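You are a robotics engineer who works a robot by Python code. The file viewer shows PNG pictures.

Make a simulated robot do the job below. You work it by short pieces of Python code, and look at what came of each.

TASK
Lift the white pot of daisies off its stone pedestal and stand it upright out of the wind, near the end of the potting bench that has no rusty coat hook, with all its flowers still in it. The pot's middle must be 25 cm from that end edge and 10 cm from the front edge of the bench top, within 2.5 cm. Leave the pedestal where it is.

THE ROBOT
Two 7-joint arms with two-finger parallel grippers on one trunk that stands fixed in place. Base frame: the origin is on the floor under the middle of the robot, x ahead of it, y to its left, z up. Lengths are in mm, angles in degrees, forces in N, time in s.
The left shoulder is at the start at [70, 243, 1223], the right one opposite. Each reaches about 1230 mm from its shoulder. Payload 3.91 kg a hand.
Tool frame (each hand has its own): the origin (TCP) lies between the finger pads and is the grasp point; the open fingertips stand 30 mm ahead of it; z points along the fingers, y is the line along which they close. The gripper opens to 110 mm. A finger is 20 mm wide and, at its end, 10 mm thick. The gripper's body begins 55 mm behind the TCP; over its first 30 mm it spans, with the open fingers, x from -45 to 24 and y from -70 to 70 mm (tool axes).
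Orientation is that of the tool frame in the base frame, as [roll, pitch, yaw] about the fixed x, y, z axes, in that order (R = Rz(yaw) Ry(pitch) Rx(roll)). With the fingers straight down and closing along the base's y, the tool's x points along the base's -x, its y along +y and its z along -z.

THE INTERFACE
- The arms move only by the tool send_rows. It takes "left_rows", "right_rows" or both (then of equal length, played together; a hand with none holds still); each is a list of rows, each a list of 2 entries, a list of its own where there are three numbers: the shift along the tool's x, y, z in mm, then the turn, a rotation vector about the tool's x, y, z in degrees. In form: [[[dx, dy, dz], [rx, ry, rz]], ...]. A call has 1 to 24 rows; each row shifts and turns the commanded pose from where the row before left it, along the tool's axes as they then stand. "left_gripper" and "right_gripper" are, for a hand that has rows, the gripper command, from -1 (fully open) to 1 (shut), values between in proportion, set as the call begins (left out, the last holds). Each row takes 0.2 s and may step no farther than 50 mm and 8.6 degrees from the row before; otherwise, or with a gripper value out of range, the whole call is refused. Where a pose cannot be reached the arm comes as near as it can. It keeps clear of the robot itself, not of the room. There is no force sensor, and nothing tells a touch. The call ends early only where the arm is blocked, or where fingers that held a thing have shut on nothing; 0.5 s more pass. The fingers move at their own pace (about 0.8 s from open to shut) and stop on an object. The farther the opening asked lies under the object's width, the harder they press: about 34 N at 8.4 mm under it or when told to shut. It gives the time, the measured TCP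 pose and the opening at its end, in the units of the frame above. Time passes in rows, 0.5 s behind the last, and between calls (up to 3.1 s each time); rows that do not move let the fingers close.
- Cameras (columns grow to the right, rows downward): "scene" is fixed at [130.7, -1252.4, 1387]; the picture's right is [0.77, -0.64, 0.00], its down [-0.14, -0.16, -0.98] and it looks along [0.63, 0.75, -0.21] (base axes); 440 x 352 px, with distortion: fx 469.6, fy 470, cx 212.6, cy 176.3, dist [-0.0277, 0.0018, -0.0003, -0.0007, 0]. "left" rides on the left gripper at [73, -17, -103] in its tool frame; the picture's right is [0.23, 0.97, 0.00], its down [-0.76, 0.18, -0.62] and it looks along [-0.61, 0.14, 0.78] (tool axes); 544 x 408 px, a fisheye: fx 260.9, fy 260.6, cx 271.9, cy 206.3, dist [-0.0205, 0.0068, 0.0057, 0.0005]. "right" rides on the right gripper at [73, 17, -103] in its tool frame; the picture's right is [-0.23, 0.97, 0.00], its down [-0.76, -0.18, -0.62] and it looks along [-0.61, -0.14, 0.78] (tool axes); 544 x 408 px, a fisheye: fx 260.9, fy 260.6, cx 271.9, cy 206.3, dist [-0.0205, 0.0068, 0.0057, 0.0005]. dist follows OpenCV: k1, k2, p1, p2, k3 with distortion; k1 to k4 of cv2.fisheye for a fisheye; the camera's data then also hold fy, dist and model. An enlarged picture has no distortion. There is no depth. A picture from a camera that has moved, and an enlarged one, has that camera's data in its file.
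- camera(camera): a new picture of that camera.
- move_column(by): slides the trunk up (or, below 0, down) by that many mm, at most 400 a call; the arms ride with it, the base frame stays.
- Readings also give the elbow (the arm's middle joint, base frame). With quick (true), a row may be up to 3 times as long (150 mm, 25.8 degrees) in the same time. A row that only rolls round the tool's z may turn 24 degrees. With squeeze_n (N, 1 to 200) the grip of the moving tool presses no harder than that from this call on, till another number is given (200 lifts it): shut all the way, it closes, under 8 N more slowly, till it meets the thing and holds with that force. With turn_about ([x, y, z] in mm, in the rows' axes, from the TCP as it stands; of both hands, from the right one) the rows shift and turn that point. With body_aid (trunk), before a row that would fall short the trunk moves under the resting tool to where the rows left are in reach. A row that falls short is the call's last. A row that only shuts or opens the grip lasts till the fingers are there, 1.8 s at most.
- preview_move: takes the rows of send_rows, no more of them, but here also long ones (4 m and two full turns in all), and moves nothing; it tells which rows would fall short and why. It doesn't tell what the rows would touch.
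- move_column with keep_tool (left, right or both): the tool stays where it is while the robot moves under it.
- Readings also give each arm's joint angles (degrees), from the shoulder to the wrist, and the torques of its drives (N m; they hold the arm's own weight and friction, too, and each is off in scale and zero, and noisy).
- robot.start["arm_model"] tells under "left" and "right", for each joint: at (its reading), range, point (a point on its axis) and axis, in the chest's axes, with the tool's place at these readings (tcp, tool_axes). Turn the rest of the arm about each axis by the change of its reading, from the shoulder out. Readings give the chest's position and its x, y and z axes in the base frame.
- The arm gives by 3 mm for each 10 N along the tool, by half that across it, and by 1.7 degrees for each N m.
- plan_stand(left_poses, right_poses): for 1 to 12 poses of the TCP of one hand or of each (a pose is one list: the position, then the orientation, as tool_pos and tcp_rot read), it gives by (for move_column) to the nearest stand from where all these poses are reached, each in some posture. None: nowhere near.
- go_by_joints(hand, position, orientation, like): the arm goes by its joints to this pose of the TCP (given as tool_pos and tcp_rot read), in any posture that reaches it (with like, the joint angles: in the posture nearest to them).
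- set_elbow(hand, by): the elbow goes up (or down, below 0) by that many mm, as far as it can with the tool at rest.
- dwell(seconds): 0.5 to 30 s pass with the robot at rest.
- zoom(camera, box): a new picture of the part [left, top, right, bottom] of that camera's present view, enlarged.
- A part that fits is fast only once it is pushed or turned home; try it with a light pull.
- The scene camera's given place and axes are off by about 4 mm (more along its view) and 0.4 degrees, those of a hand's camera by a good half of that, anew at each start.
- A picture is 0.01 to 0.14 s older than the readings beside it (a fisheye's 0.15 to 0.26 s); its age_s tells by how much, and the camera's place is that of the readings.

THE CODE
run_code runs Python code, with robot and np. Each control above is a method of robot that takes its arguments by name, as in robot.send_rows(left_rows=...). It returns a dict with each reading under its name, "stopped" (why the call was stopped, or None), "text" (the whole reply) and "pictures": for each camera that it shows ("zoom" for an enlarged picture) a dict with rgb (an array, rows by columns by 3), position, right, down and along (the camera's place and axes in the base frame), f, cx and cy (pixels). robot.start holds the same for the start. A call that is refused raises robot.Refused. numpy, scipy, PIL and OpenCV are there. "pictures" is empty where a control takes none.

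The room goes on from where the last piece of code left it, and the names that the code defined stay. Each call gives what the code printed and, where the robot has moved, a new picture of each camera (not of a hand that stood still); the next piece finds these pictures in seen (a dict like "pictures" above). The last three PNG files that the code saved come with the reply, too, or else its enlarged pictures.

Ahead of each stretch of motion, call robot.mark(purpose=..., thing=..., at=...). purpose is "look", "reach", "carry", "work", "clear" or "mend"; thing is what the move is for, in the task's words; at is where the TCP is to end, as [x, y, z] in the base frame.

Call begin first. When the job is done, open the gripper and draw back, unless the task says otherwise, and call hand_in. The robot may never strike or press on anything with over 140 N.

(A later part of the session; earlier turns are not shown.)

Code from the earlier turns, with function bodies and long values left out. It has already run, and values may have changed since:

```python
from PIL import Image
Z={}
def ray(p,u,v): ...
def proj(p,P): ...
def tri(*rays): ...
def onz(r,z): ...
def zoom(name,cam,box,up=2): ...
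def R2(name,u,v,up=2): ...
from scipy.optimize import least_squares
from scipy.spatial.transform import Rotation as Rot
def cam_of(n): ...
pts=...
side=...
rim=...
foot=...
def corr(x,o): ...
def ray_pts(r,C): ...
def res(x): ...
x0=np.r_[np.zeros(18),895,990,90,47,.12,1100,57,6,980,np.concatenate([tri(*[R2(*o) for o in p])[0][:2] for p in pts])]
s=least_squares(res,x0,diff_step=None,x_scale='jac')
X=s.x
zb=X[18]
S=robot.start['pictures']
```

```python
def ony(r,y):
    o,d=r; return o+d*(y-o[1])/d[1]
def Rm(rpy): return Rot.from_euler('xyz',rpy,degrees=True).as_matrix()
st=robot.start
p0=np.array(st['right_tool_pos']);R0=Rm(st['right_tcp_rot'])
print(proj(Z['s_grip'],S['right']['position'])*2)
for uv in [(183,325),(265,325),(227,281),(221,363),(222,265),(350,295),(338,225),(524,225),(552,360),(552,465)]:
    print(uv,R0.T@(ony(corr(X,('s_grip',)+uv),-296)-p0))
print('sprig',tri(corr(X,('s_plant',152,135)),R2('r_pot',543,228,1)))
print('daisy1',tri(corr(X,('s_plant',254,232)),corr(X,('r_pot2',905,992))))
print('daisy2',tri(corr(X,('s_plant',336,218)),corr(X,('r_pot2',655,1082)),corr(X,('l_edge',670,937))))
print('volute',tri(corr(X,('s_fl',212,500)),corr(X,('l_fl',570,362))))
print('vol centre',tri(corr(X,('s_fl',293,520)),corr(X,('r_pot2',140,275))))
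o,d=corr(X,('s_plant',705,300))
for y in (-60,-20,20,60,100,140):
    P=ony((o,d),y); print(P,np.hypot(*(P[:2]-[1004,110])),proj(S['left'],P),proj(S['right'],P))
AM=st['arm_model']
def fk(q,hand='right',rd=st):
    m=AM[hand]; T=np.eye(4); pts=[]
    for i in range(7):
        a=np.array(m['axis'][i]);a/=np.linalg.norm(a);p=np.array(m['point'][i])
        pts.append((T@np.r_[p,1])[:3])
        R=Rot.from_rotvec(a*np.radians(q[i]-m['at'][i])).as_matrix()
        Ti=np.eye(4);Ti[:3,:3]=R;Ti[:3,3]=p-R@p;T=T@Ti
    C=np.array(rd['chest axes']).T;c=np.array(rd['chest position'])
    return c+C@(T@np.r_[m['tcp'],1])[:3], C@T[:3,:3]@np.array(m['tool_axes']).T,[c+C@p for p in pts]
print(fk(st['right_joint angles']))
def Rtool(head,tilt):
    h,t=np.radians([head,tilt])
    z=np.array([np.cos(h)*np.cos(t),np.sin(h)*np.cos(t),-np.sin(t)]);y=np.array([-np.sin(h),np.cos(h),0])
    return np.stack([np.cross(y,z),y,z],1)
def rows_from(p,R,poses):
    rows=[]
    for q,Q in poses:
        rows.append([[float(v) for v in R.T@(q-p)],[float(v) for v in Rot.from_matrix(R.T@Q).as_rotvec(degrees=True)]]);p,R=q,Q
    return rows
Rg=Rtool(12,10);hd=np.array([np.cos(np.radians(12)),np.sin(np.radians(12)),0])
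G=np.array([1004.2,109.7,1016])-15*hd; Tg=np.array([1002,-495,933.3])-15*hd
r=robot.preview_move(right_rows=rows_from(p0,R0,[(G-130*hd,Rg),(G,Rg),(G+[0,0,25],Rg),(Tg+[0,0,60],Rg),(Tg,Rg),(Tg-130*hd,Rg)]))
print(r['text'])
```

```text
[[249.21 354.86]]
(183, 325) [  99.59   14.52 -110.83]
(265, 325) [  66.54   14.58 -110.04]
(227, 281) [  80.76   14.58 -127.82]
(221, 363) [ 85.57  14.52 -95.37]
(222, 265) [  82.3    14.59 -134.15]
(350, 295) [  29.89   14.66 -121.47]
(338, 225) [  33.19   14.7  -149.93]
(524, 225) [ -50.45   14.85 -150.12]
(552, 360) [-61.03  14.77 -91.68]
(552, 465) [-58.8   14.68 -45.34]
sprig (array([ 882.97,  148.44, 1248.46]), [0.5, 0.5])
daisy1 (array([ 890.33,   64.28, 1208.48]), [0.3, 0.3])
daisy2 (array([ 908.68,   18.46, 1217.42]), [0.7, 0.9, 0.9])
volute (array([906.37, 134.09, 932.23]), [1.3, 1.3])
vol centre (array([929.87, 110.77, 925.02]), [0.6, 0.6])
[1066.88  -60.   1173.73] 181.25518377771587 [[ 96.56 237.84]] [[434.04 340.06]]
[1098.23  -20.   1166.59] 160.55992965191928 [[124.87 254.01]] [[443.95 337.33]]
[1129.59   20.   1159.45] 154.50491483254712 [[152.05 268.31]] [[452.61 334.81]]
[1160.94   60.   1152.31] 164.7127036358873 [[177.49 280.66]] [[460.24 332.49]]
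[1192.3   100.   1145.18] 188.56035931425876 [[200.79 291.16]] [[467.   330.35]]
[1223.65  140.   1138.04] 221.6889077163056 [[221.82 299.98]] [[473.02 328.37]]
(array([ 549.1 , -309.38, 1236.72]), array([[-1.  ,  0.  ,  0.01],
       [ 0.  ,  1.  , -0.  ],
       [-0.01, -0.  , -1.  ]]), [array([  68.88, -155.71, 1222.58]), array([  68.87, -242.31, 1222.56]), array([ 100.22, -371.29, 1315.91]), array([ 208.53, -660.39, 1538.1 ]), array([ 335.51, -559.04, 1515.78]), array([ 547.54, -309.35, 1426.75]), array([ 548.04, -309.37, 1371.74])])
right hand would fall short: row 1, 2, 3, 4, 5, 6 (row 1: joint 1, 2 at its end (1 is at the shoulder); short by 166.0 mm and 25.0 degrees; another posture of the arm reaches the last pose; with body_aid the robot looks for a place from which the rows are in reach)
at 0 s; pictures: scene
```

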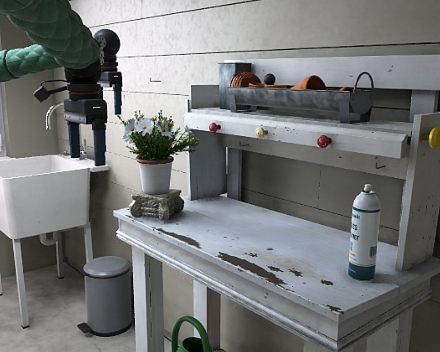

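```python
lim=np.array(AM['right']['range']); q0=np.array(st['right_joint angles'])
def ik(p,R,qs,w=0.02,margin=4,qref=None,rd=st):
    qref=qs if qref is None else qref
    def f(q):
        a,A,_=fk(q,rd=rd)
        return np.r_[a-p,5*Rot.from_matrix(R.T@A).as_rotvec(degrees=True),w*(q-qref)]
    s=least_squares(f,np.clip(qs,lim[:,0]+margin+.1,lim[:,1]-margin-.1),bounds=(lim[:,0]+margin,lim[:,1]-margin),max_nfev=60)
    return s.x,np.linalg.norm(s.fun[:6])
np.set_printoptions(precision=1,suppress=True,linewidth=200)
rng=np.random.default_rng(0)
sols=[]
for i in range(40):
    qs=rng.uniform(lim[:,0],lim[:,1]) if i else q0
    q,e=ik(G-130*hd,Rg,qs,w=0.01)
    if e<1: sols.append(q)
sols.sort(key=lambda q:np.linalg.norm(q-q0))
for q in sols: print(q,round(np.linalg.norm(q-q0)),fk(q)[2][3])
```

```text
[ 20.7 -19.  -15.8 104.7 -15.3 -49.4   0.5] 245 [282.3 -56.6 760.2]
[ 21.  -18.2 -16.5 104.7 -15.4 -49.6   1.6] 245 [285.  -63.4 758.7]
[ 31.6   3.4 -35.9 104.7 -16.  -56.8  32.8] 262 [ 377.9 -252.4  777.3]
[ 50.7  20.  -61.5 104.7 -12.  -63.5  62.9] 290 [ 481.7 -396.8  907. ]
[ 52.6  21.  -63.9 104.7 -11.6 -64.   65.3] 292 [ 489.4 -404.6  921.5]
[ 57.4  22.9 -69.9 104.7 -10.4 -65.   71. ] 299 [ 507.1 -420.4  957.9]
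[ 75.   25.6 -91.  104.7  -5.8 -67.4  89.9] 325 [ 555.3 -442.5 1091.2]
[ 75.5  25.6 -91.7 104.7  -5.6 -67.5  90.5] 326 [ 556.5 -442.4 1095.7]
[  84.    24.7 -101.8  104.7   -3.2  -68.1   99.4] 340 [ 571.9 -435.1 1161.6]
[ 106.    14.7 -129.2  104.7    4.3  -67.9  126.2] 380 [ 585.4 -351.3 1346. ]
at 0 s; pictures: none, as the robot has not moved
```

```python
Rup=Rg@Rot.from_euler('z',180,degrees=True).as_matrix()
for nm,RR,qs in (('down',Rg,[40,12,-48,105,-14,-60,48]),('up',Rup,[40,12,-48,105,-14,-60,-132])):
    qa,e=ik(G-150*hd,RR,np.array(qs,float)); print(nm,qa,e)
    for t in np.linspace(0,1,9):
        a,A,P=fk(q0+t*(qa-q0)); print('  ',a,'z',np.round(A[:,2],2),'x',np.round(A[:,0],2),'elb',P[3],'wr',P[5])
    q=qa
    for p in [G]+[G+(Tg-G)*t+[0,0,30] for t in (.25,.5,.75,1)]+[Tg,Tg-130*hd]:
        q,e=ik(p,RR,q);print(' path',p,q,round(e,1),fk(q)[2][3])
```

```text
down [ 38.7  13.4 -47.8 107.5 -14.9 -61.8  47.8] 0.00028620830543694324
   [ 549.1 -309.4 1236.7] z [ 0. -0. -1.] x [-1.  0. -0.] elb [ 208.5 -660.4 1538.1] wr [ 547.5 -309.4 1426.8]
   [ 585.5 -350.  1232.1] z [ 0.2  0.5 -0.9] x [-0.8  0.6  0.1] elb [ 147.3 -734.3 1436.2] wr [ 547.1 -435.6 1397.3]
   [ 630.2 -389.7 1225.1] z [ 0.5  0.7 -0.5] x [-0.4  0.7  0.6] elb [ 111.8 -775.5 1310.5] wr [ 545.4 -525.8 1327. ]
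   [ 681.1 -423.3 1202.6] z [ 0.7  0.7 -0.1] x [-0.1  0.2  1. ] elb [ 108.4 -780.9 1175.1] wr [ 556.  -563.7 1230.1]
   [ 737.7 -431.6 1157.1] z [0.8 0.6 0.1] x [ 0.2 -0.5  0.9] elb [ 137.6 -750.  1045.4] wr [ 584.3 -540.2 1128.7]
   [ 797.2 -390.5 1095.7] z [0.9 0.3 0.3] x [ 0.3 -0.9  0.3] elb [ 194.6 -685.1  936.2] wr [ 625.5 -455.6 1046.7]
   [ 848.4 -285.2 1039. ] z [1.  0.2 0.2] x [ 0.2 -0.9 -0.4] elb [ 269.8 -590.6  859. ] wr [ 665.  -319.2 1002.8]
   [ 871.  -121.2 1009. ] z [1.  0.1 0. ] x [ 0.1 -0.5 -0.9] elb [ 350.1 -473.3  820.8] wr [ 682.9 -147.9 1005.1]
   [ 842.8   75.4 1016. ] z [ 1.   0.2 -0.2] x [-0.2 -0.  -1. ] elb [ 421.5 -341.2  822.9] wr [ 659.8   36.5 1049.1]
 path [ 989.5  106.6 1016. ] [ 48.2   6.9 -46.9  84.8 -12.6 -50.   48.5] 0.0 [ 488.3 -280.4  881.2]
 path [ 989.   -44.6 1025.3] [ 46.7  20.3 -44.2  92.8  -2.3 -47.1  45.5] 0.0 [ 462.9 -405.9  888.2]
 path [ 988.4 -195.8 1004.6] [ 44.2  33.2 -42.1  94.8   6.4 -38.7  44.5] 0.0 [ 413.6 -517.7  907.5]
 path [ 987.9 -346.9  984. ] [ 43.3  45.3 -42.7  91.8  15.7 -27.   43.4] 0.0 [ 361.7 -609.1  951.2]
 path [ 987.3 -498.1  963.3] [ 47.5  56.2 -51.4  83.9  26.2 -12.   42.5] 0.0 [ 323.9 -675.7 1020. ]
 path [ 987.3 -498.1  933.3] [ 44.7  54.7 -49.5  82.3  24.2 -10.4  42.4] 0.0 [ 322.2 -667.3 1001.1]
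 path [ 860.2 -525.1  933.3] [ 23.2  63.1 -31.3  98.8  17.3 -12.8  48.6] 0.0 [ 201.  -716.   994.6]
up [  38.7   13.4  -47.8  107.5  -14.9  -61.8 -132.2] 0.0002858167810322568
   [ 549.1 -309.4 1236.7] z [ 0. -0. -1.] x [-1.  0. -0.] elb [ 208.5 -660.4 1538.1] wr [ 547.5 -309.4 1426.8]
   [ 585.5 -350.  1232.1] z [ 0.2  0.5 -0.9] x [-1.   0.3 -0.1] elb [ 147.3 -734.3 1436.2] wr [ 547.1 -435.6 1397.3]
   [ 630.2 -389.7 1225.1] z [ 0.5  0.7 -0.5] x [-0.9  0.5 -0. ] elb [ 111.8 -775.5 1310.5] wr [ 545.4 -525.9 1327. ]
   [ 681.  -423.3 1202.5] z [ 0.7  0.7 -0.1] x [-0.7  0.7  0.2] elb [ 108.4 -780.9 1175.1] wr [ 556.  -563.7 1230.1]
   [ 737.6 -431.5 1157. ] z [0.8 0.6 0.1] x [-0.6  0.7  0.5] elb [ 137.6 -750.  1045.4] wr [ 584.3 -540.2 1128.7]
   [ 797.1 -390.4 1095.7] z [0.9 0.3 0.3] x [-0.4  0.5  0.7] elb [ 194.6 -685.1  936.2] wr [ 625.5 -455.6 1046.7]
   [ 848.4 -285.2 1039. ] z [1.  0.2 0.2] x [-0.2  0.3  0.9] elb [ 269.7 -590.6  859. ] wr [ 665.  -319.2 1002.7]
   [ 870.9 -121.1 1009. ] z [1.  0.1 0. ] x [-0.   0.1  1. ] elb [ 350.1 -473.3  820.8] wr [ 682.8 -147.9 1005. ]
   [ 842.8   75.4 1016. ] z [ 1.   0.2 -0.2] x [0.2 0.  1. ] elb [ 421.5 -341.2  822.8] wr [ 659.7   36.5 1049. ]
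 path [ 989.5  106.6 1016. ] [  48.2    6.9  -46.9   84.8  -12.6  -50.  -131.5] 0.0 [ 488.2 -280.4  881.2]
 path [ 989.   -44.6 1025.3] [  46.7   20.3  -44.2   92.8   -2.3  -47.1 -134.5] 0.0 [ 462.9 -405.9  888.1]
 path [ 988.4 -195.8 1004.6] [  44.2   33.2  -42.1   94.8    6.4  -38.7 -135.5] 0.0 [ 413.5 -517.7  907.5]
 path [ 987.9 -346.9  984. ] [  43.3   45.3  -42.7   91.8   15.7  -26.9 -136.6] 0.0 [ 361.6 -609.1  951.2]
 path [ 987.3 -498.1  963.3] [  47.4   56.2  -51.4   83.9   26.2  -12.  -137.5] 0.0 [ 323.8 -675.6 1019.9]
 path [ 987.3 -498.1  933.3] [  44.7   54.7  -49.5   82.3   24.1  -10.4 -137.5] 0.0 [ 322.2 -667.3 1001. ]
 path [ 860.2 -525.1  933.3] [  23.2   63.1  -31.3   98.8   17.2  -12.8 -131.4] 0.0 [ 201.  -716.   994.5]
at 0 s; pictures: none, as the robot has not moved
```

```python
zoom('l_knob','left',[0,220,80,300])
print('cream',tri(corr(X,('s_rend',235,152)),ray(S['left'],20,259)))
def onx(r,x):
    o,d=r; return o+d*(x-o[0])/d[0]
for x in (1130,1150,1170):
    print(x,onx(corr(X,('s_plant',783,220)),x),onx(corr(X,('s_rend',232,152)),x),onx(corr(X,('s_rend',452,182)),x))
print('can top',onx(corr(X,('s_rend',616,330)),1122))
zoom('l_far','left',[230,170,370,290])
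```

```text
l_knob 561.7 1059.1 70.6 (544, 544, 3)
cream (array([1145.3, -251.2, 1210.5]), [1.8, 1.8])
1130 [1130.   -42.9 1206.7] [1130.  -261.9 1211.1] [1130.  -494.7 1211.5]
1150 [1150.   -18.7 1203.1] [1150.  -242.1 1207.6] [1150.  -479.5 1207.9]
1170 [1170.     5.5 1199.5] [1170.  -222.2 1204.1] [1170.  -464.3 1204.4]
can top [1122.  -645.9 1126.3]
l_far 936.7 157.6 176.0 (544, 544, 3)
at 0 s; pictures: l_knob.png, l_far.png
```

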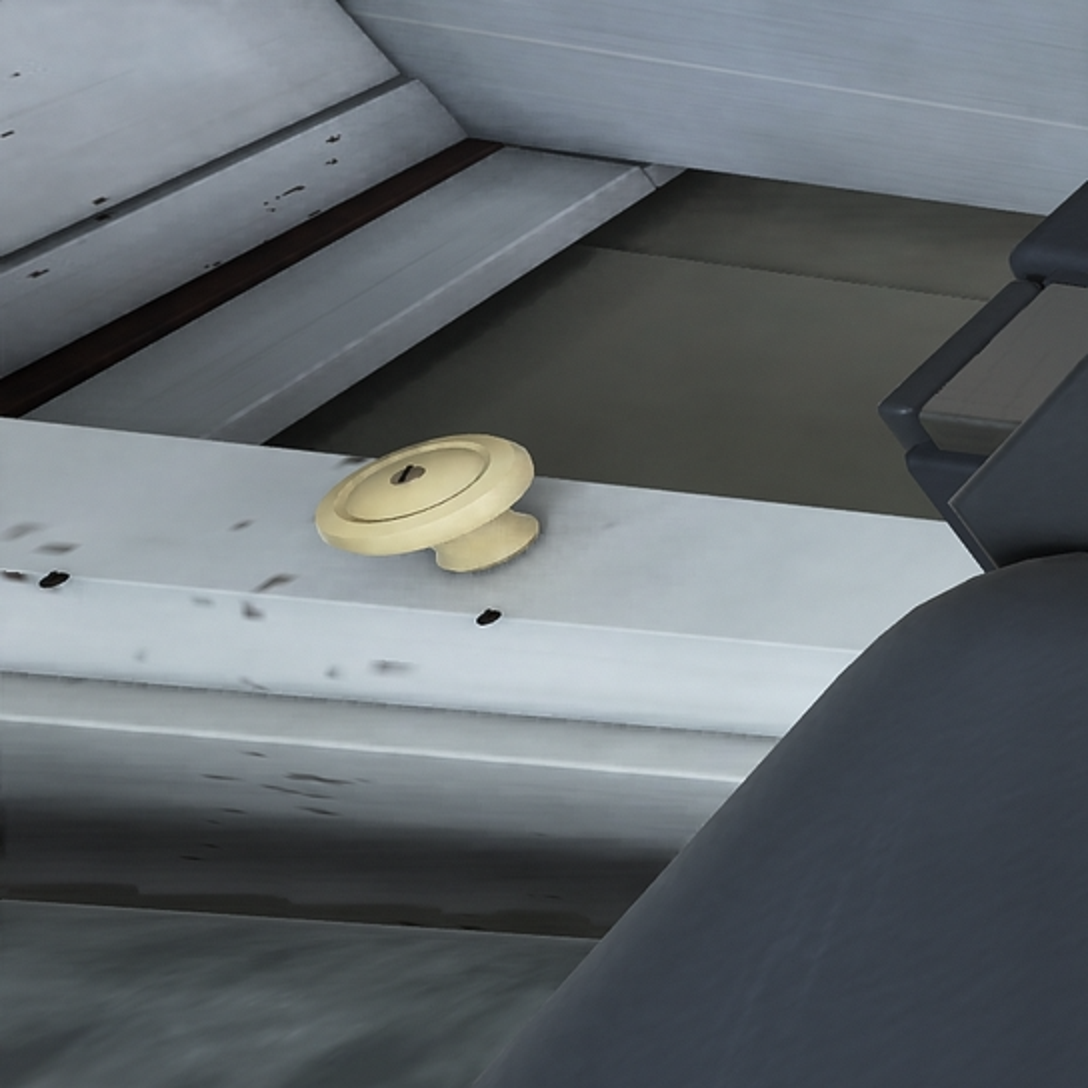

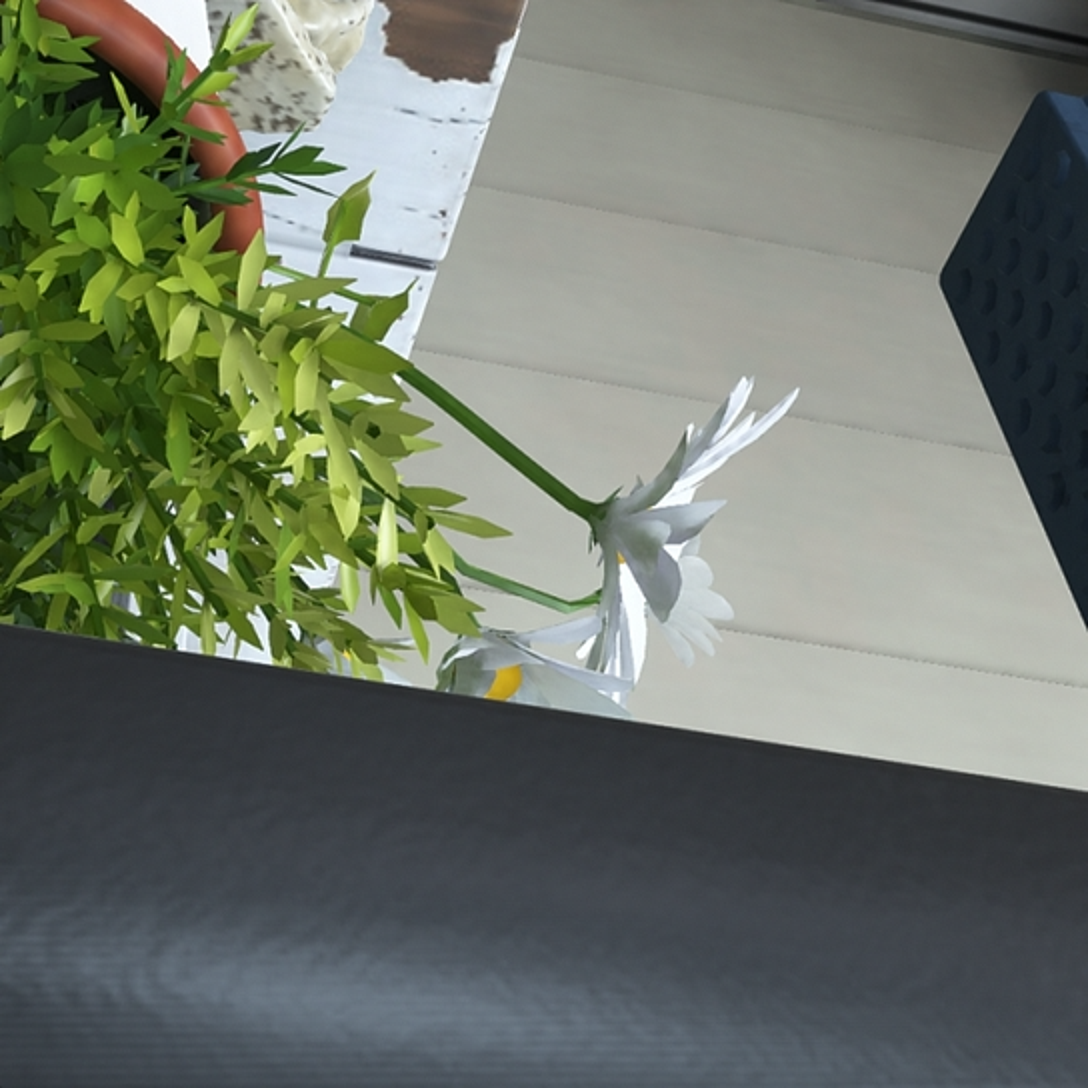

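```python
from scipy.spatial.transform import Slerp
def ease(n):
    t=np.arange(1,n+1)/n; return t*t*(3-2*t)
def line(p,R,q,Q,n):
    sl=Slerp([0,1],Rot.from_matrix([R,Q])); return [(p+(q-p)*s,sl(min(s,1)).as_matrix()) for s in ease(n)]
def show(r):
    print({k:r.get(k) for k in ['stopped','time_s','left_tool_pos','right_tool_pos','right_tcp_rot','right_opening','right_joint angles','right_joint torques','right_elbow','chest position']})
pl=np.array(st['left_tool_pos']);Rl=Rm(st['left_tcp_rot'])
Ql=Rot.from_euler('y',-30,degrees=True).as_matrix()@Rl
rows=rows_from(pl,Rl,line(pl,Rl,np.array([780,310,1330.]),Ql,7))
pv=robot.preview_move(left_rows=rows);print(pv['text'])
if 'fall short' not in pv['text'] or 'no row' in pv['text']:
    robot.mark(purpose='clear',thing='white pot of daisies',at=[780,310,1330])
    r=robot.send_rows(left_rows=rows);show(r)
```

```text
every row is in reach
{'stopped': None, 'time_s': 2.5, 'left_tool_pos': [778.5, 310.4, 1330.9], 'right_tool_pos': [561.7, -310.5, 1233.1], 'right_tcp_rot': [-180.0, -0.2, 179.9], 'right_opening': 110.0, 'right_joint angles': [-18.8, 127.4, 31.1, 127.7, -57.4, 74.5, -130.3], 'right_joint torques': [15.77, 25.77, 15.61, -8.57, 0.36, -0.31, 0.11], 'right_elbow': [211.9, -661.6, 1538.0], 'chest position': [9.8, 0.6, 1223.0]}
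at 3 s; pictures: scene, left
```

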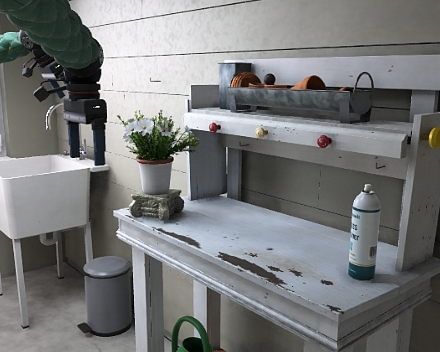

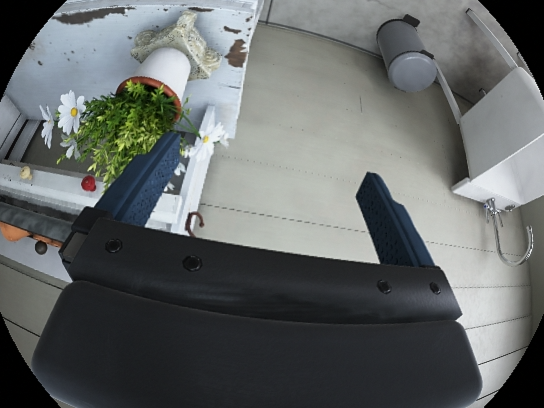

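```python
zoom('l_hook','left',[160,180,230,250],1)
zoom('l_plant','left',[30,20,230,220])
zoom('l_pot3','left',[110,10,230,130])
print(seen['left']['position'])
o,d=corr(X,('s_plant',705,300))
for y in (-60,-20,20,60,100):
    P=ony((o,d),y); print(P,proj(Z['l_plant'],P)*2)
```

```text
l_hook 1800.5 836.1 206.0 (544, 544, 3)
l_plant 244.9 524.9 524.9 (544, 544, 3)
l_pot3 636.4 629.1 738.0 (544, 544, 3)
[ 663.8  292.  1384.5]
[1066.9  -60.  1173.7] [[560.1 910.5]]
[1098.2  -20.  1166.6] [[639.4 935.3]]
[1129.6   20.  1159.5] [[706.4 956.3]]
[1160.9   60.  1152.3] [[763.6 974.3]]
[1192.3  100.  1145.2] [[813.  989.8]]
at 3 s; pictures: l_hook.png, l_plant.png, l_pot3.png
```

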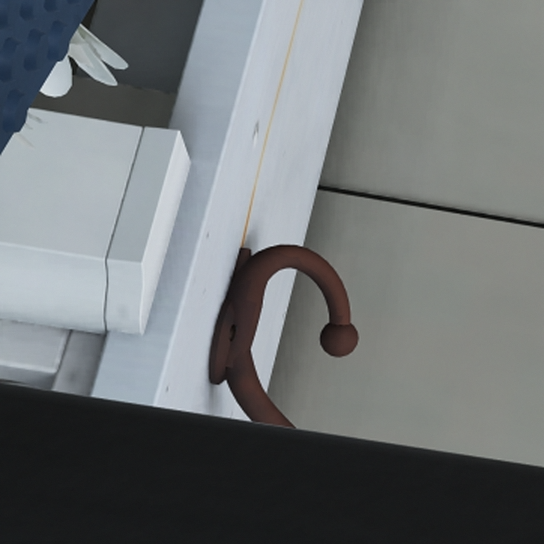

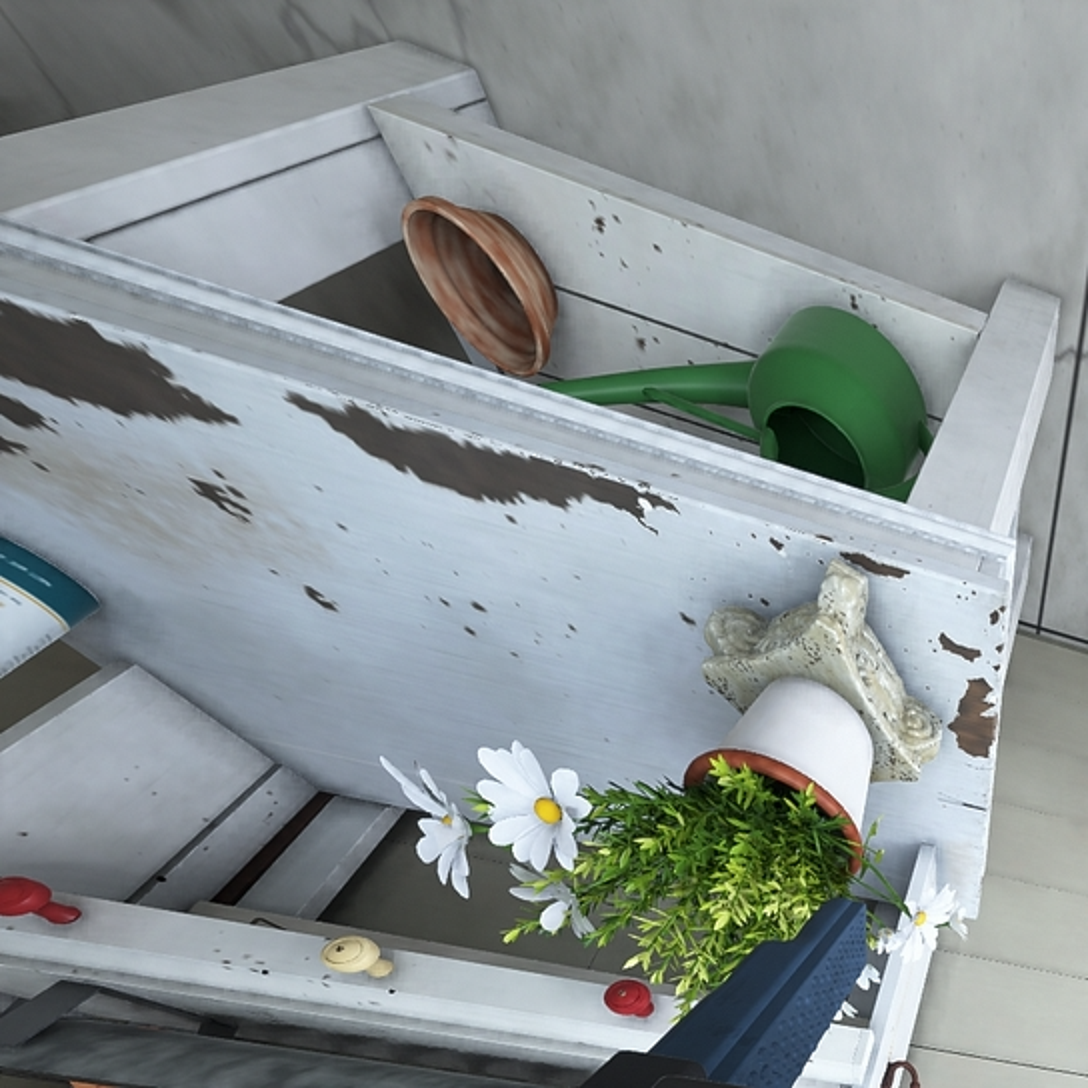

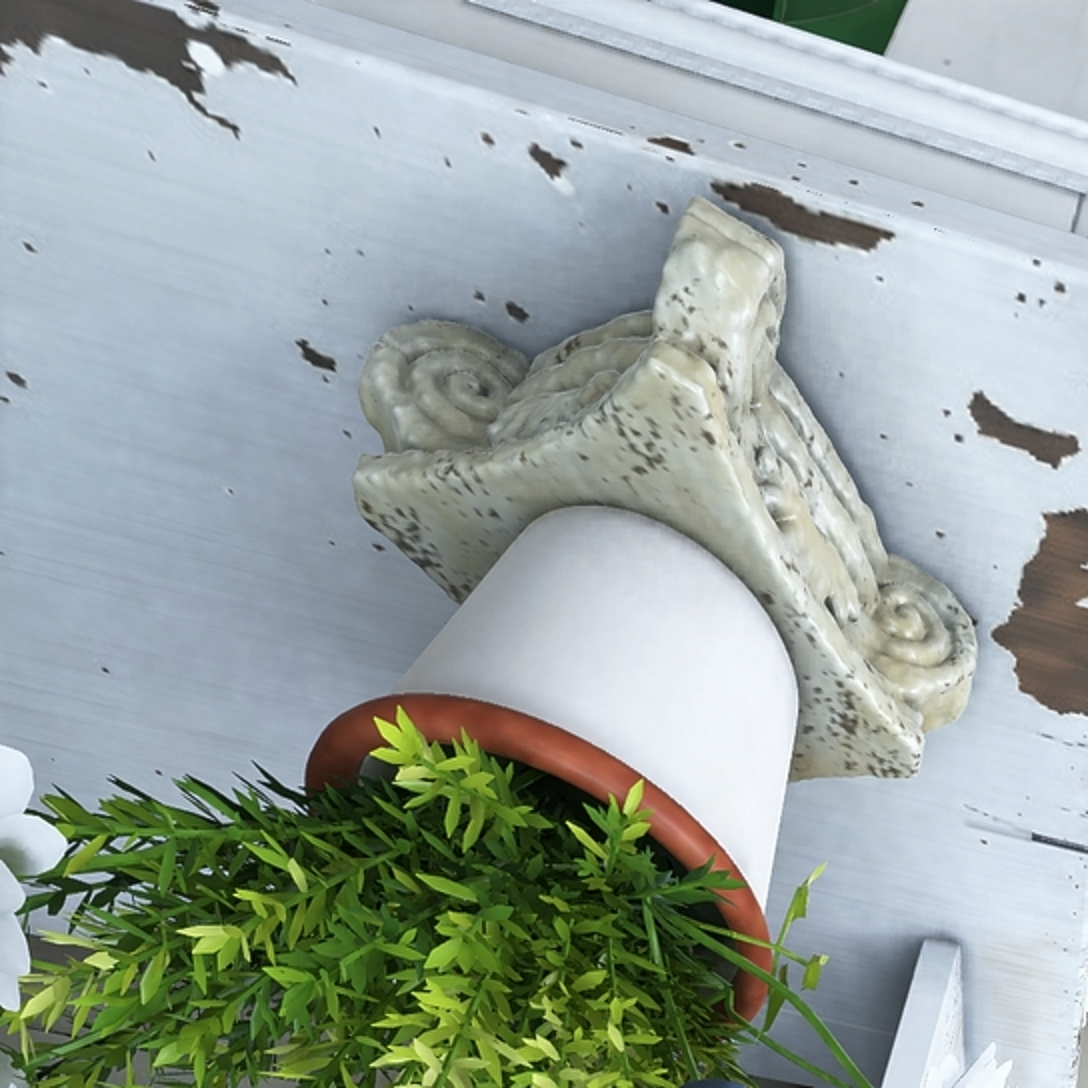

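```python
print('sprig',tri(R2('l_pot3',400,708),R2('l_pot2',660,315),corr(X,('s_plant',215,340))))
FL=Rot.from_euler('z',180,degrees=True).as_matrix()
def Ru(h,t): return Rtool(h,t)@FL
def hv(h): return np.array([np.cos(np.radians(h)),np.sin(np.radians(h)),0])
H,TILT=18,13
Rg=Ru(H,TILT);hd=hv(H)
POT=np.array([1004.2,109.7,1017.]);G=POT-13*hd
pre=G-150*hd+[0,0,8]
qa,e=ik(pre,Rg,np.array([48,20,-58,107,-12,-62,-122.]));print(qa,e,fk(qa)[2][3])
mx=[]
for t in np.linspace(0,1,41):
    a,A,P=fk(q0+t*(qa-q0))
    tips=[a+A@[0,s*65,30] for s in (-1,1)]
    mx.append((min(np.hypot(*(p[:2]-POT[:2])) for p in tips),min(p[2] for p in tips),max(p[0] for p in tips)))
print(np.min(mx,0),np.max(mx,0))
robot.mark(purpose='reach',thing='white pot of daisies',at=[float(v) for v in G])
r=robot.go_by_joints(hand='right',position=[float(v) for v in pre],orientation=[float(v) for v in Rot.from_matrix(Rg).as_euler('xyz',degrees=True)],like=[float(v) for v in qa]);show(r);print(pre)
```

```text
sprig (array([ 895.4,  121.8, 1147.6]), [2.2, 3.7, 3.4])
[  49.2   22.9  -57.9  108.3   -3.   -60.  -124.5] 0.001384667420804345 [ 468.  -424.1  903.9]
[ 137.5 1018.2  549.4] [ 588.3 1206.7  921.3]
{'stopped': None, 'time_s': 10.5, 'left_tool_pos': [778.3, 311.3, 1331.1], 'right_tool_pos': [849.9, 59.7, 1026.1], 'right_tcp_rot': [-179.5, -77.1, 17.6], 'right_opening': 110.0, 'right_joint angles': [82.1, 30.2, -97.3, 110.2, -0.6, -62.1, -87.2], 'right_joint torques': [32.57, -1.8, 21.96, 2.27, -0.43, -0.26, 0.17], 'right_elbow': [551.6, -480.3, 1150.1], 'chest position': [11.1, 2.1, 1221.4]}
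[ 849.2   59.3 1025. ]
at 10 s; pictures: scene, right
```

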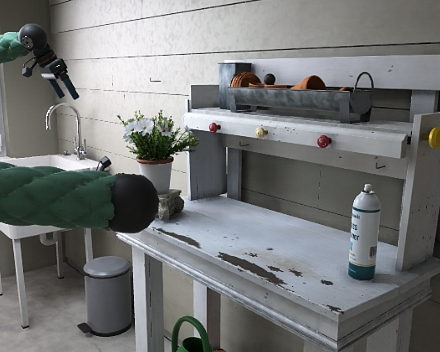

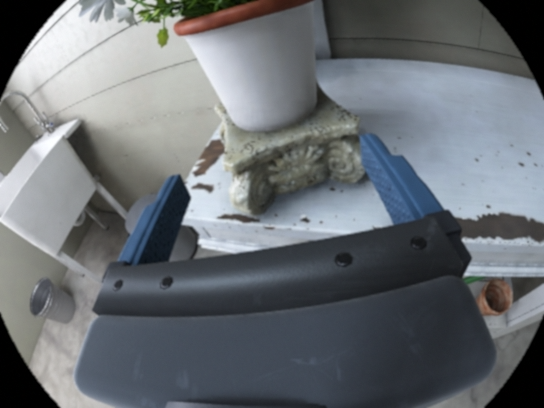

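```python
cur=r
p=zoom('r_pre','right',[165,0,335,170])
from PIL import ImageDraw
def circ(c,rad,z,n=72):
    a=np.linspace(0,2*np.pi,n); return np.stack([c[0]+rad*np.cos(a),c[1]+rad*np.sin(a),np.full(n,z)],1)
def overlay(name,curves,up=2):
    im=Image.open(name+'.png').convert('RGB');d=ImageDraw.Draw(im)
    for c in curves:
        for u,v in (proj(Z[name],c)+.5)*up-.5: d.ellipse([u-1.2,v-1.2,u+1.2,v+1.2],fill=(255,0,255))
    im.save(name+'_o.png')
overlay('r_pre',[circ(POT,48.25+.11*(z-1000),z) for z in (983,1024,1060)]+[circ(POT,64.2,1092)])
p=zoom('r_fing','right',[150,100,420,280])
pc=np.array(cur['right_tool_pos']);Rc=Rm(cur['right_tcp_rot'])
print((proj(p,[pc+Rc@[a,b,30] for b in(-55,55) for a in (-10,10)])+.5)*2)
```

```text
r_pre 556.8 343.1 622.2 (544, 544, 3)
r_fing 441.2 239.2 308.2 (544, 544, 3)
[[191.7 566.9]
 [142.2 474.3]
 [799.  445. ]
 [798.  330.9]]
at 10 s; pictures: r_pre.png, r_pre_o.png, r_fing.png
```

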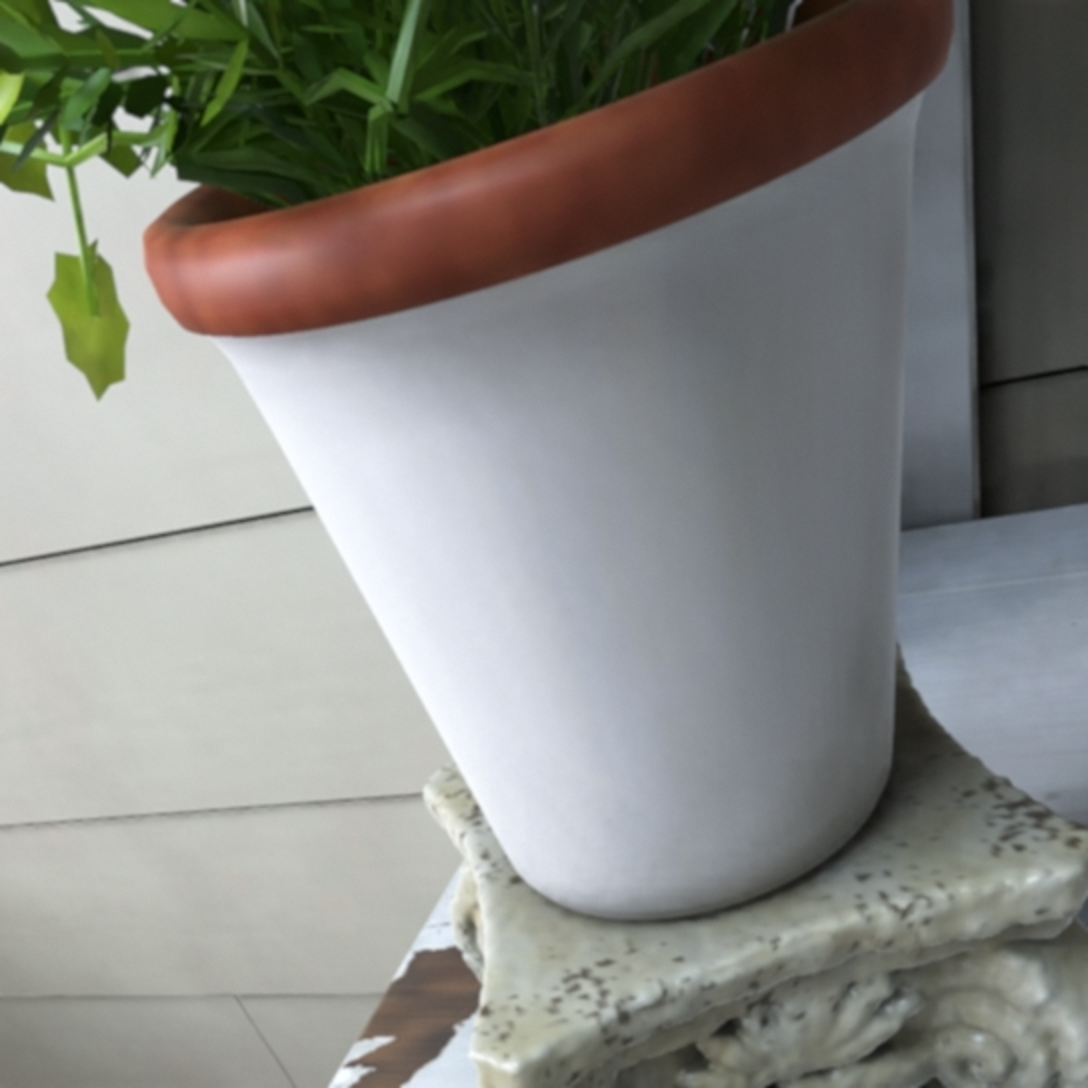

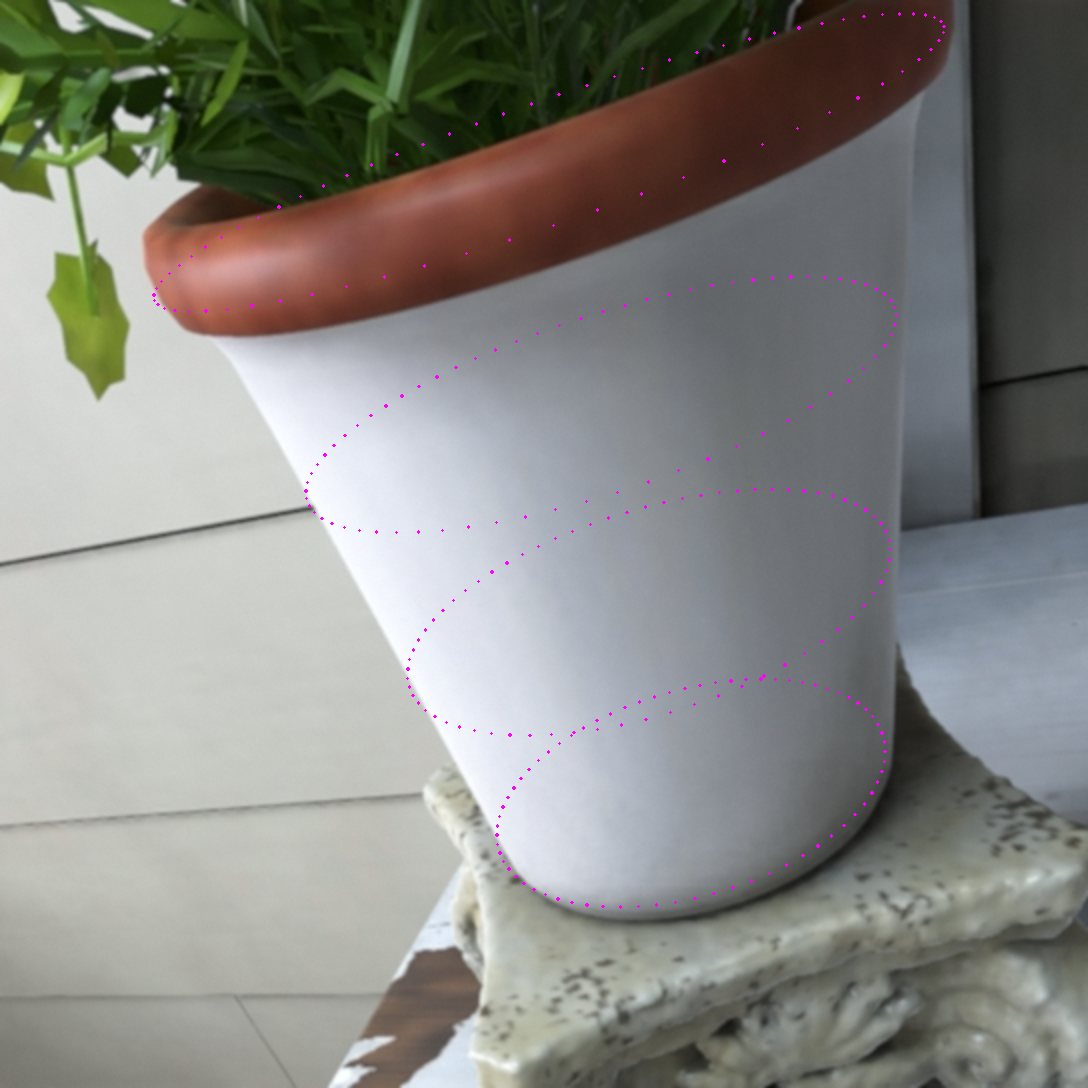

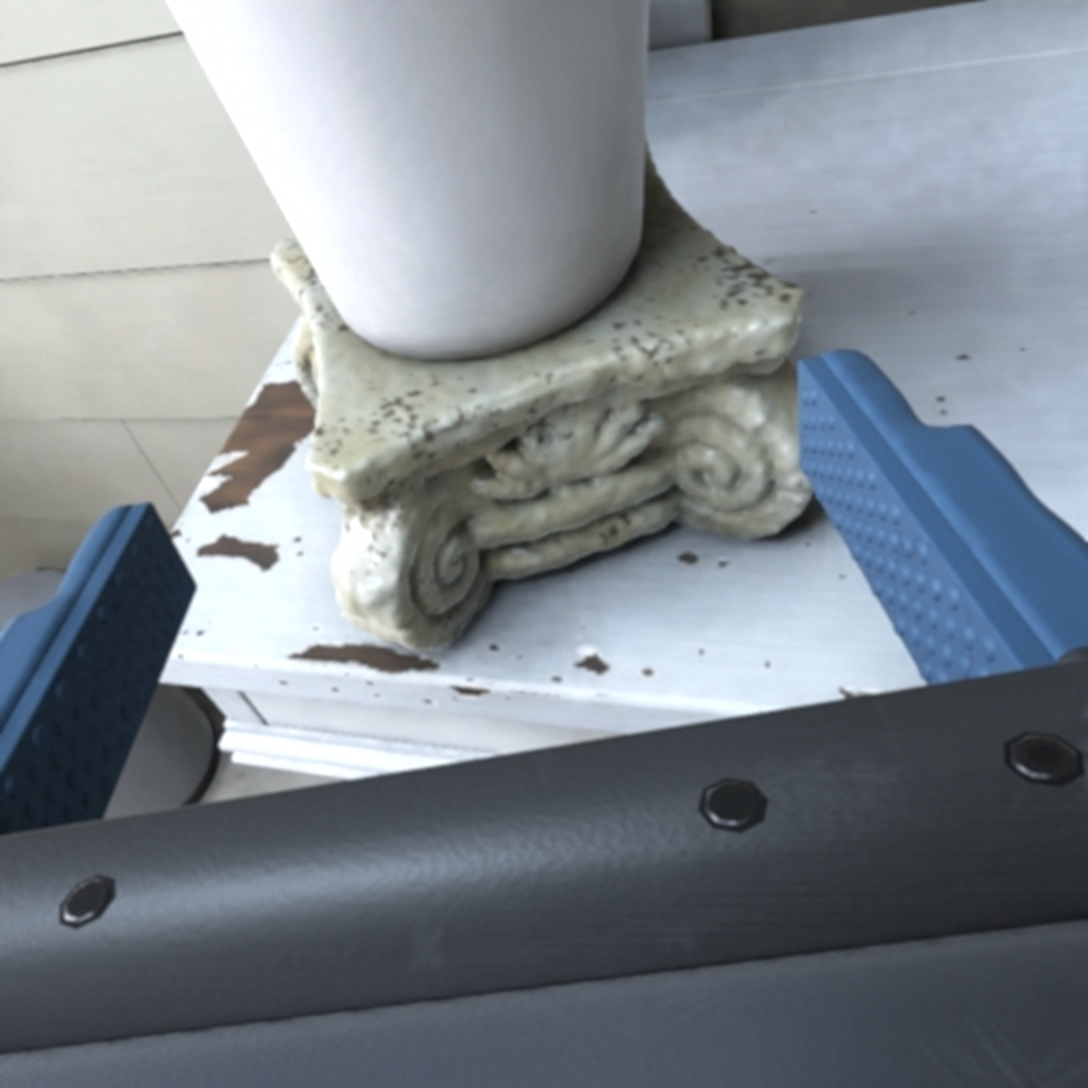

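```python
side+=[('r_pre',255,402),('r_pre',314,508),('r_pre',380,627),('r_pre',455,762),('r_pre',910,200),('r_pre',904,400),('r_pre',898,600),('r_pre',894,720),
 ('l_pot3',400,684),('l_pot3',460,606),('l_pot3',510,545),('l_pot3',795,740),('l_pot3',783,810),('l_pot3',769,895)]
rim+=[('r_pre',144,245),('r_pre',953,30),('r_pre',550,268),('r_pre',250,337),('r_pre',800,169),('l_pot3',420,693),('l_pot3',306,770),('l_pot3',772,960),('l_pot3',600,750)]
foot+=[('r_pre',640,921),('r_pre',540,893),('r_pre',780,888),('r_pre',860,830),('l_pot3',600,505),('l_pot3',720,558),('l_pot3',785,645)]
pts[0]+=[('l_pot3',894,235),('r_fing',289,657)]
pts[1]+=[('l_pot3',296,84)]
pts+=[[('l_fl',295,450),('l_pot3',517,312),('r_fing',688,558)],[('l_fl',378,330),('l_pot3',547,161),('r_fing',593,664)],[('l_fl',477,364),('l_pot3',663,207),('r_fing',494,648)]]
x0=np.r_[X[:27],np.concatenate([tri(*[R2(*o) for o in p])[0][:2] for p in pts])]
s=least_squares(res,x0,x_scale='jac',loss='soft_l1'); X=s.x
np.set_printoptions(precision=2,suppress=True)
print(X[:18].reshape(3,6),X[18:27],np.abs(s.fun).max(),s.cost)
for uv,b in (((196,585),-55),((152,503),-55),((800,468),55),((798,362),55)):
    o,d=R2('r_fing',*uv);o=Rc.T@(o-pc);d=Rc.T@d
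    print(o+d*(b-o[1])/d[1], o+d*(30-o[2])/d[2])
# axis from the right camera alone
def f(c):
    return [np.min((lambda P:np.hypot(P[:,0]-c[0],P[:,1]-c[1])-(X[21]+X[22]*(P[:,2]-1000)))(ray_pts(R2(*o),np.r_[c,1040]))) for o in side if o[0]=='r_pre']
s2=least_squares(f,[1004,110.]);print(s2.x,s2.fun)
zb=X[18]
for o in [('s_fr',194,497),('s_fr',400,404),('s_fr',597,317),('s_fr',878,183),('s_fr',0,410),('r_fing',170,656),('r_fing',700,700)]:
    print(o,onz(corr(X,o),zb))
Tg=np.array([1002,-493,934.3])-13*hd
print(robot.preview_move(right_rows=rows_from(pc,Rc,[(G,Rg),(G+[0,0,25],Rg),(G+[-40,-170,25],Rg),(Tg+[0,0,40],Rg),(Tg,Rg),(Tg-150*hd,Rg)]))['text'])
```

```text
[[25.35  5.95  0.76 -0.33 -0.31  0.97]
 [ 0.12 -3.28 -4.47 -0.33  0.09  0.92]
 [-1.32  0.74  2.12 -0.05 -0.38  0.36]] [ 901.29  998.19  108.63   46.74    0.12 1097.69   57.09    6.28  982.6 ] 8.23953211167987 60.11755429095054
[-13.11 -55.    28.3 ] [-14.19 -55.95  30.  ]
[  5.04 -55.    28.36] [  4.23 -55.91  30.  ]
[-14.12  55.    29.22] [-14.61  55.21  30.  ]
[ 4.85 55.   29.89] [ 4.8  55.03 30.  ]
[998.09 105.81] [ 0.11  0.03 -0.02 -0.12 -0.3  -0.1   0.15  0.25]
('s_fr', 194, 497) [ 919.51 -722.38  901.29]
('s_fr', 400, 404) [1024.7  -726.9   901.29]
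('s_fr', 597, 317) [1137.03 -732.62  901.29]
('s_fr', 878, 183) [1333.53 -737.57  901.29]
('s_fr', 0, 410) [ 916.59 -647.77  901.29]
('r_fing', 170, 656) [904.14 218.19 901.29]
('r_fing', 700, 700) [909.01  38.69 901.29]
every row is in reach
at 10 s; pictures: scene
```

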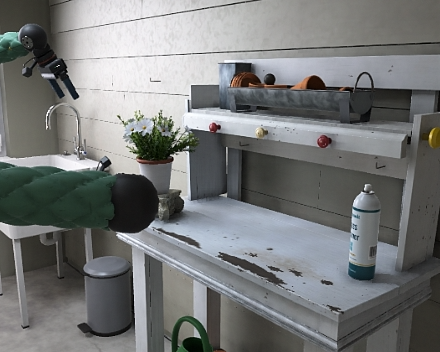

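```python
def corr(x,o):
    c=cam_of(o[0]); p,d=R2(*o); z=Z[o[0]]; C=np.stack([z['right'],z['down'],z['along']],1)
    return p+C@x[6*c:6*c+3], Rot.from_rotvec(C@np.radians(x[6*c+3:6*c+6])).apply(d)
x0=np.r_[np.zeros(18),894,1004,110,48,.11,1093,57,6,977,np.concatenate([tri(*[R2(*o) for o in p])[0][:2] for p in pts])]
s=least_squares(res,x0,x_scale='jac',loss='soft_l1'); X=s.x
print(X[:18].reshape(3,6),X[18:27],np.abs(s.fun).max(),s.cost)
print('sd',np.sqrt(np.diag(np.linalg.inv(s.jac.T@s.jac)))[18:27])
for uv,b in (((196,585),-55),((152,503),-55),((800,468),55),((798,362),55)):
    o,d=corr(X,('r_fing',)+uv);o=Rc.T@(o-pc);d=Rc.T@d
    print(o+d*(b-o[1])/d[1], o+d*(30-o[2])/d[2])
zb=X[18]
for o in [('s_fr',194,497),('s_fr',400,404),('s_fr',597,317),('s_fr',878,183),('s_fr',0,410),('r_fing',170,656),('r_fing',700,700)]:
    print(o,onz(corr(X,o),zb))
print(Rc.T@(Z['r_fing']['position']-pc), R0.T@(S['right']['position']-p0))
for k in ('right','down','along'): print(np.round(1000*Rc.T@Z['r_fing'][k]),np.round(1000*R0.T@S['right'][k]))
```

```text
[[-3.27  0.92 35.   -0.01 -0.23 -0.16]
 [-4.23 -8.81  6.5  -0.11 -0.62  0.14]
 [ 2.81  0.9  -1.87  0.08 -0.15  0.04]] [ 901.62  994.94  101.99   46.14    0.12 1095.56   56.53    6.05  981.99] 11.373773695090463 53.12928140903503
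sd [1.23 1.34 0.99 0.27 0.   1.   0.56 0.36 1.08]
[-15.73 -55.    30.81] [-15.22 -54.55  30.  ]
[  3.01 -55.    30.92] [  3.45 -54.49  30.  ]
[-8.34 55.   18.16] [-15.82  58.21  30.  ]
[ 9.39 55.   18.61] [ 3.84 58.07 30.  ]
('s_fr', 194, 497) [ 901.88 -718.36  901.62]
('s_fr', 400, 404) [1004.03 -724.52  901.62]
('s_fr', 597, 317) [1112.9  -731.96  901.62]
('s_fr', 878, 183) [1302.95 -739.97  901.62]
('s_fr', 0, 410) [ 900.44 -644.88  901.62]
('r_fing', 170, 656) [903.01 212.16 901.62]
('r_fing', 700, 700) [906.41  34.37 901.62]
[  70.2    18.56 -103.94] [  72.5    14.75 -101.35]
[-227.  974.   -0.] [-226.  974.   -1.]
[-761. -178. -624.] [-761. -177. -625.]
[-607. -142.  782.] [-608. -141.  781.]
at 10 s; pictures: none, as the robot has not moved
```

```python
def cam_of(n):
    if n in('l_hook','l_plant','l_pot3'): return 3
    if n in('r_pre','r_fing'): return 4
    return {'s':0,'l':1,'r':2}[n[0]]
def corr(x,o):
    c=cam_of(o[0]); p,d=R2(*o)
    return p+x[6*c:6*c+3], Rot.from_rotvec(np.radians(x[6*c+3:6*c+6])).apply(d)
def res(x):
    sig=[5,5,4,.3,.3,.3]+[2.2,2.2,2.2,.22,.22,.22]*4
    R=list(x[:30]/np.array(sig))
    zb,cx,cy,r0,sl,zr,Rr,tr,zf=x[30:39]
    for i,p in enumerate(pts):
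        P=np.array([x[39+2*i],x[40+2*i],zb])
        for o in p:
            q,d=corr(x,o); R+=list(np.cross(P-q,d)/1.0)
    C=np.array([cx,cy,1040])
    for o in side:
        P=ray_pts(corr(x,o),C); R.append(np.min(np.hypot(P[:,0]-cx,P[:,1]-cy)-(r0+sl*(P[:,2]-1000)))/.7)
    for o in rim:
        P=ray_pts(corr(x,o),C); R.append(np.min(np.hypot(np.hypot(P[:,0]-cx,P[:,1]-cy)-Rr,P[:,2]-zr)-tr)/1)
    for o in foot:
        P=ray_pts(corr(x,o),C); R.append(np.min(np.hypot(np.hypot(P[:,0]-cx,P[:,1]-cy)-(r0+sl*(zf+7-1000)-7),P[:,2]-zf-7)-7)/1)
    R.append((tr-6)/.5)
    return np.array(R)
x0=np.r_[np.zeros(30),894,1004,110,48,.11,1093,57,6,977,np.concatenate([tri(*[R2(*o) for o in p])[0][:2] for p in pts])]
s=least_squares(res,x0,x_scale='jac'); X=s.x
print(X[:30].reshape(5,6),X[30:39],np.abs(s.fun).max(),s.cost)
print('sd',np.sqrt(np.diag(np.linalg.inv(s.jac.T@s.jac)))[30:39])
n=len(side)+len(rim)+len(foot)
print([(o[0],round(float(v),1)) for o,v in zip(side+rim+foot,s.fun[-n-1:-1])])
for p in pts: print(tri(*[corr(X,o) for o in p]))
for uv,b in (((196,585),-55),((152,503),-55),((800,468),55),((798,362),55)):
    o,d=corr(X,('r_fing',)+uv);o=Rc.T@(o-pc);d=Rc.T@d
    print(o+d*(b-o[1])/d[1], o+d*(30-o[2])/d[2])
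zb=X[30]
for o in [('s_fr',194,497),('s_fr',400,404),('s_fr',597,317),('s_fr',878,183),('s_fr',0,410),('r_fing',170,656),('r_fing',700,700)]:
    print(o,onz(corr(X,o),zb))
```

```text
[[ 3.2   1.62  0.   -0.19 -0.11  0.19]
 [-0.23 -0.75 -0.81 -0.16 -0.01 -0.17]
 [-1.32 -1.13  1.88  0.15 -0.01  0.04]
 [ 1.11  1.42 -1.74  0.22 -0.04  0.  ]
 [-0.18  0.15  0.69  0.05  0.1   0.01]] [ 895.77 1002.52  107.99   47.99    0.11 1094.21   57.97    6.16  977.86] 2.0816373800540435 16.512826288159612
sd [1.93 1.74 1.37 0.37 0.   1.54 0.62 0.4  1.79]
[('s_pot2', 0.2), ('s_pot2', 0.1), ('s_pot2', 0.0), ('s_pot2', -0.5), ('s_pot2', 0.4), ('s_pot2', -0.0), ('s_pot2', -0.1), ('s_pot2', -0.1), ('l_pot2', -0.2), ('l_pot2', -0.2), ('l_pot2', -0.4), ('l_pot2', 0.2), ('l_pot2', -0.0), ('l_pot2', 0.0), ('r_pot2', -0.2), ('r_pot2', -0.2), ('r_pot2', 0.1), ('r_pot2', 0.6), ('r_pot2', -2.1), ('r_pre', 0.4), ('r_pre', 0.3), ('r_pre', 0.1), ('r_pre', -0.1), ('r_pre', 0.0), ('r_pre', 0.1), ('r_pre', 0.3), ('r_pre', 0.2), ('l_pot3', -0.5), ('l_pot3', 0.4), ('l_pot3', 0.4), ('l_pot3', 0.2), ('l_pot3', 0.2), ('l_pot3', 0.5), ('s_pot2', -0.1), ('s_pot2', 0.1), ('s_pot2', -0.0), ('s_pot2', 0.2), ('s_pot2', 0.3), ('l_pot2', 0.1), ('l_pot2', 0.4), ('l_pot2', 0.3), ('l_pot2', -0.0), ('l_pot2', -0.3), ('l_pot2', -0.2), ('r_pot2', 0.2), ('r_pot2', -0.3), ('r_pot2', 0.3), ('r_pot2', -0.9), ('r_pot2', 0.6), ('r_pre', 0.3), ('r_pre', -0.1), ('r_pre', -0.1), ('r_pre', 0.1), ('r_pre', 0.0), ('l_pot3', 0.1), ('l_pot3', 0.5), ('l_pot3', -0.5), ('l_pot3', -0.6), ('s_pot2', -0.4), ('s_pot2', -0.1), ('s_pot2', -0.1), ('l_pot2', -0.1), ('l_pot2', -0.0), ('l_pot2', 0.1), ('l_pot2', -1.2), ('r_pot2', 0.0), ('r_pot2', -0.6), ('r_pre', 0.5), ('r_pre', -0.2), ('r_pre', 0.6), ('r_pre', 0.5), ('l_pot3', -0.0), ('l_pot3', 0.5),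 ('l_pot3', -0.2)]
(array([910.94, 173.86, 895.55]), [0.4, 0.3, 0.2, 0.4, 0.3])
(array([917.24,   1.  , 895.47]), [1.9, 0.7, 1.2])
(array([ 919.53, -252.95,  896.37]), [0.9, 0.7, 0.7])
(array([ 941.53, -304.66,  895.79]), [0.9, 0.8, 0.7])
(array([1068.26, -380.82,  895.65]), [0.2, 0.2])
(array([1014.52, -620.97,  895.74]), [0.1, 0.1])
(array([ 970.78, -588.83,  895.48]), [0.2, 0.2])
(array([923.74, 243.6 , 895.76]), [0.5, 0.3, 0.3])
(array([953.7 , 233.9 , 895.48]), [0.3, 0.3])
(array([962.45,  47.67, 896.33]), [0.3, 0.3, 0.3])
(array([918.28,  70.7 , 896.76]), [0.2, 0.3, 0.4])
(array([921.47, 103.26, 896.02]), [0.0, 0.3, 0.3])
[-12.12 -55.    27.22] [-13.88 -56.55  30.  ]
[  5.92 -55.    27.35] [  4.61 -56.48  30.  ]
[-14.56  55.    30.21] [-14.42  54.94  30.  ]
[ 4.65 55.   30.82] [ 5.05 54.78 30.  ]
('s_fr', 194, 497) [ 908.12 -732.4   895.77]
('s_fr', 400, 404) [1013.28 -738.8   895.77]
('s_fr', 597, 317) [1125.4  -746.51  895.77]
('s_fr', 878, 183) [1321.19 -754.87  895.77]
('s_fr', 0, 410) [ 906.49 -657.01  895.77]
('r_fing', 170, 656) [906.74 220.29 895.77]
('r_fing', 700, 700) [910.34  37.97 895.77]
at 10 s; pictures: none, as the robot has not moved
```

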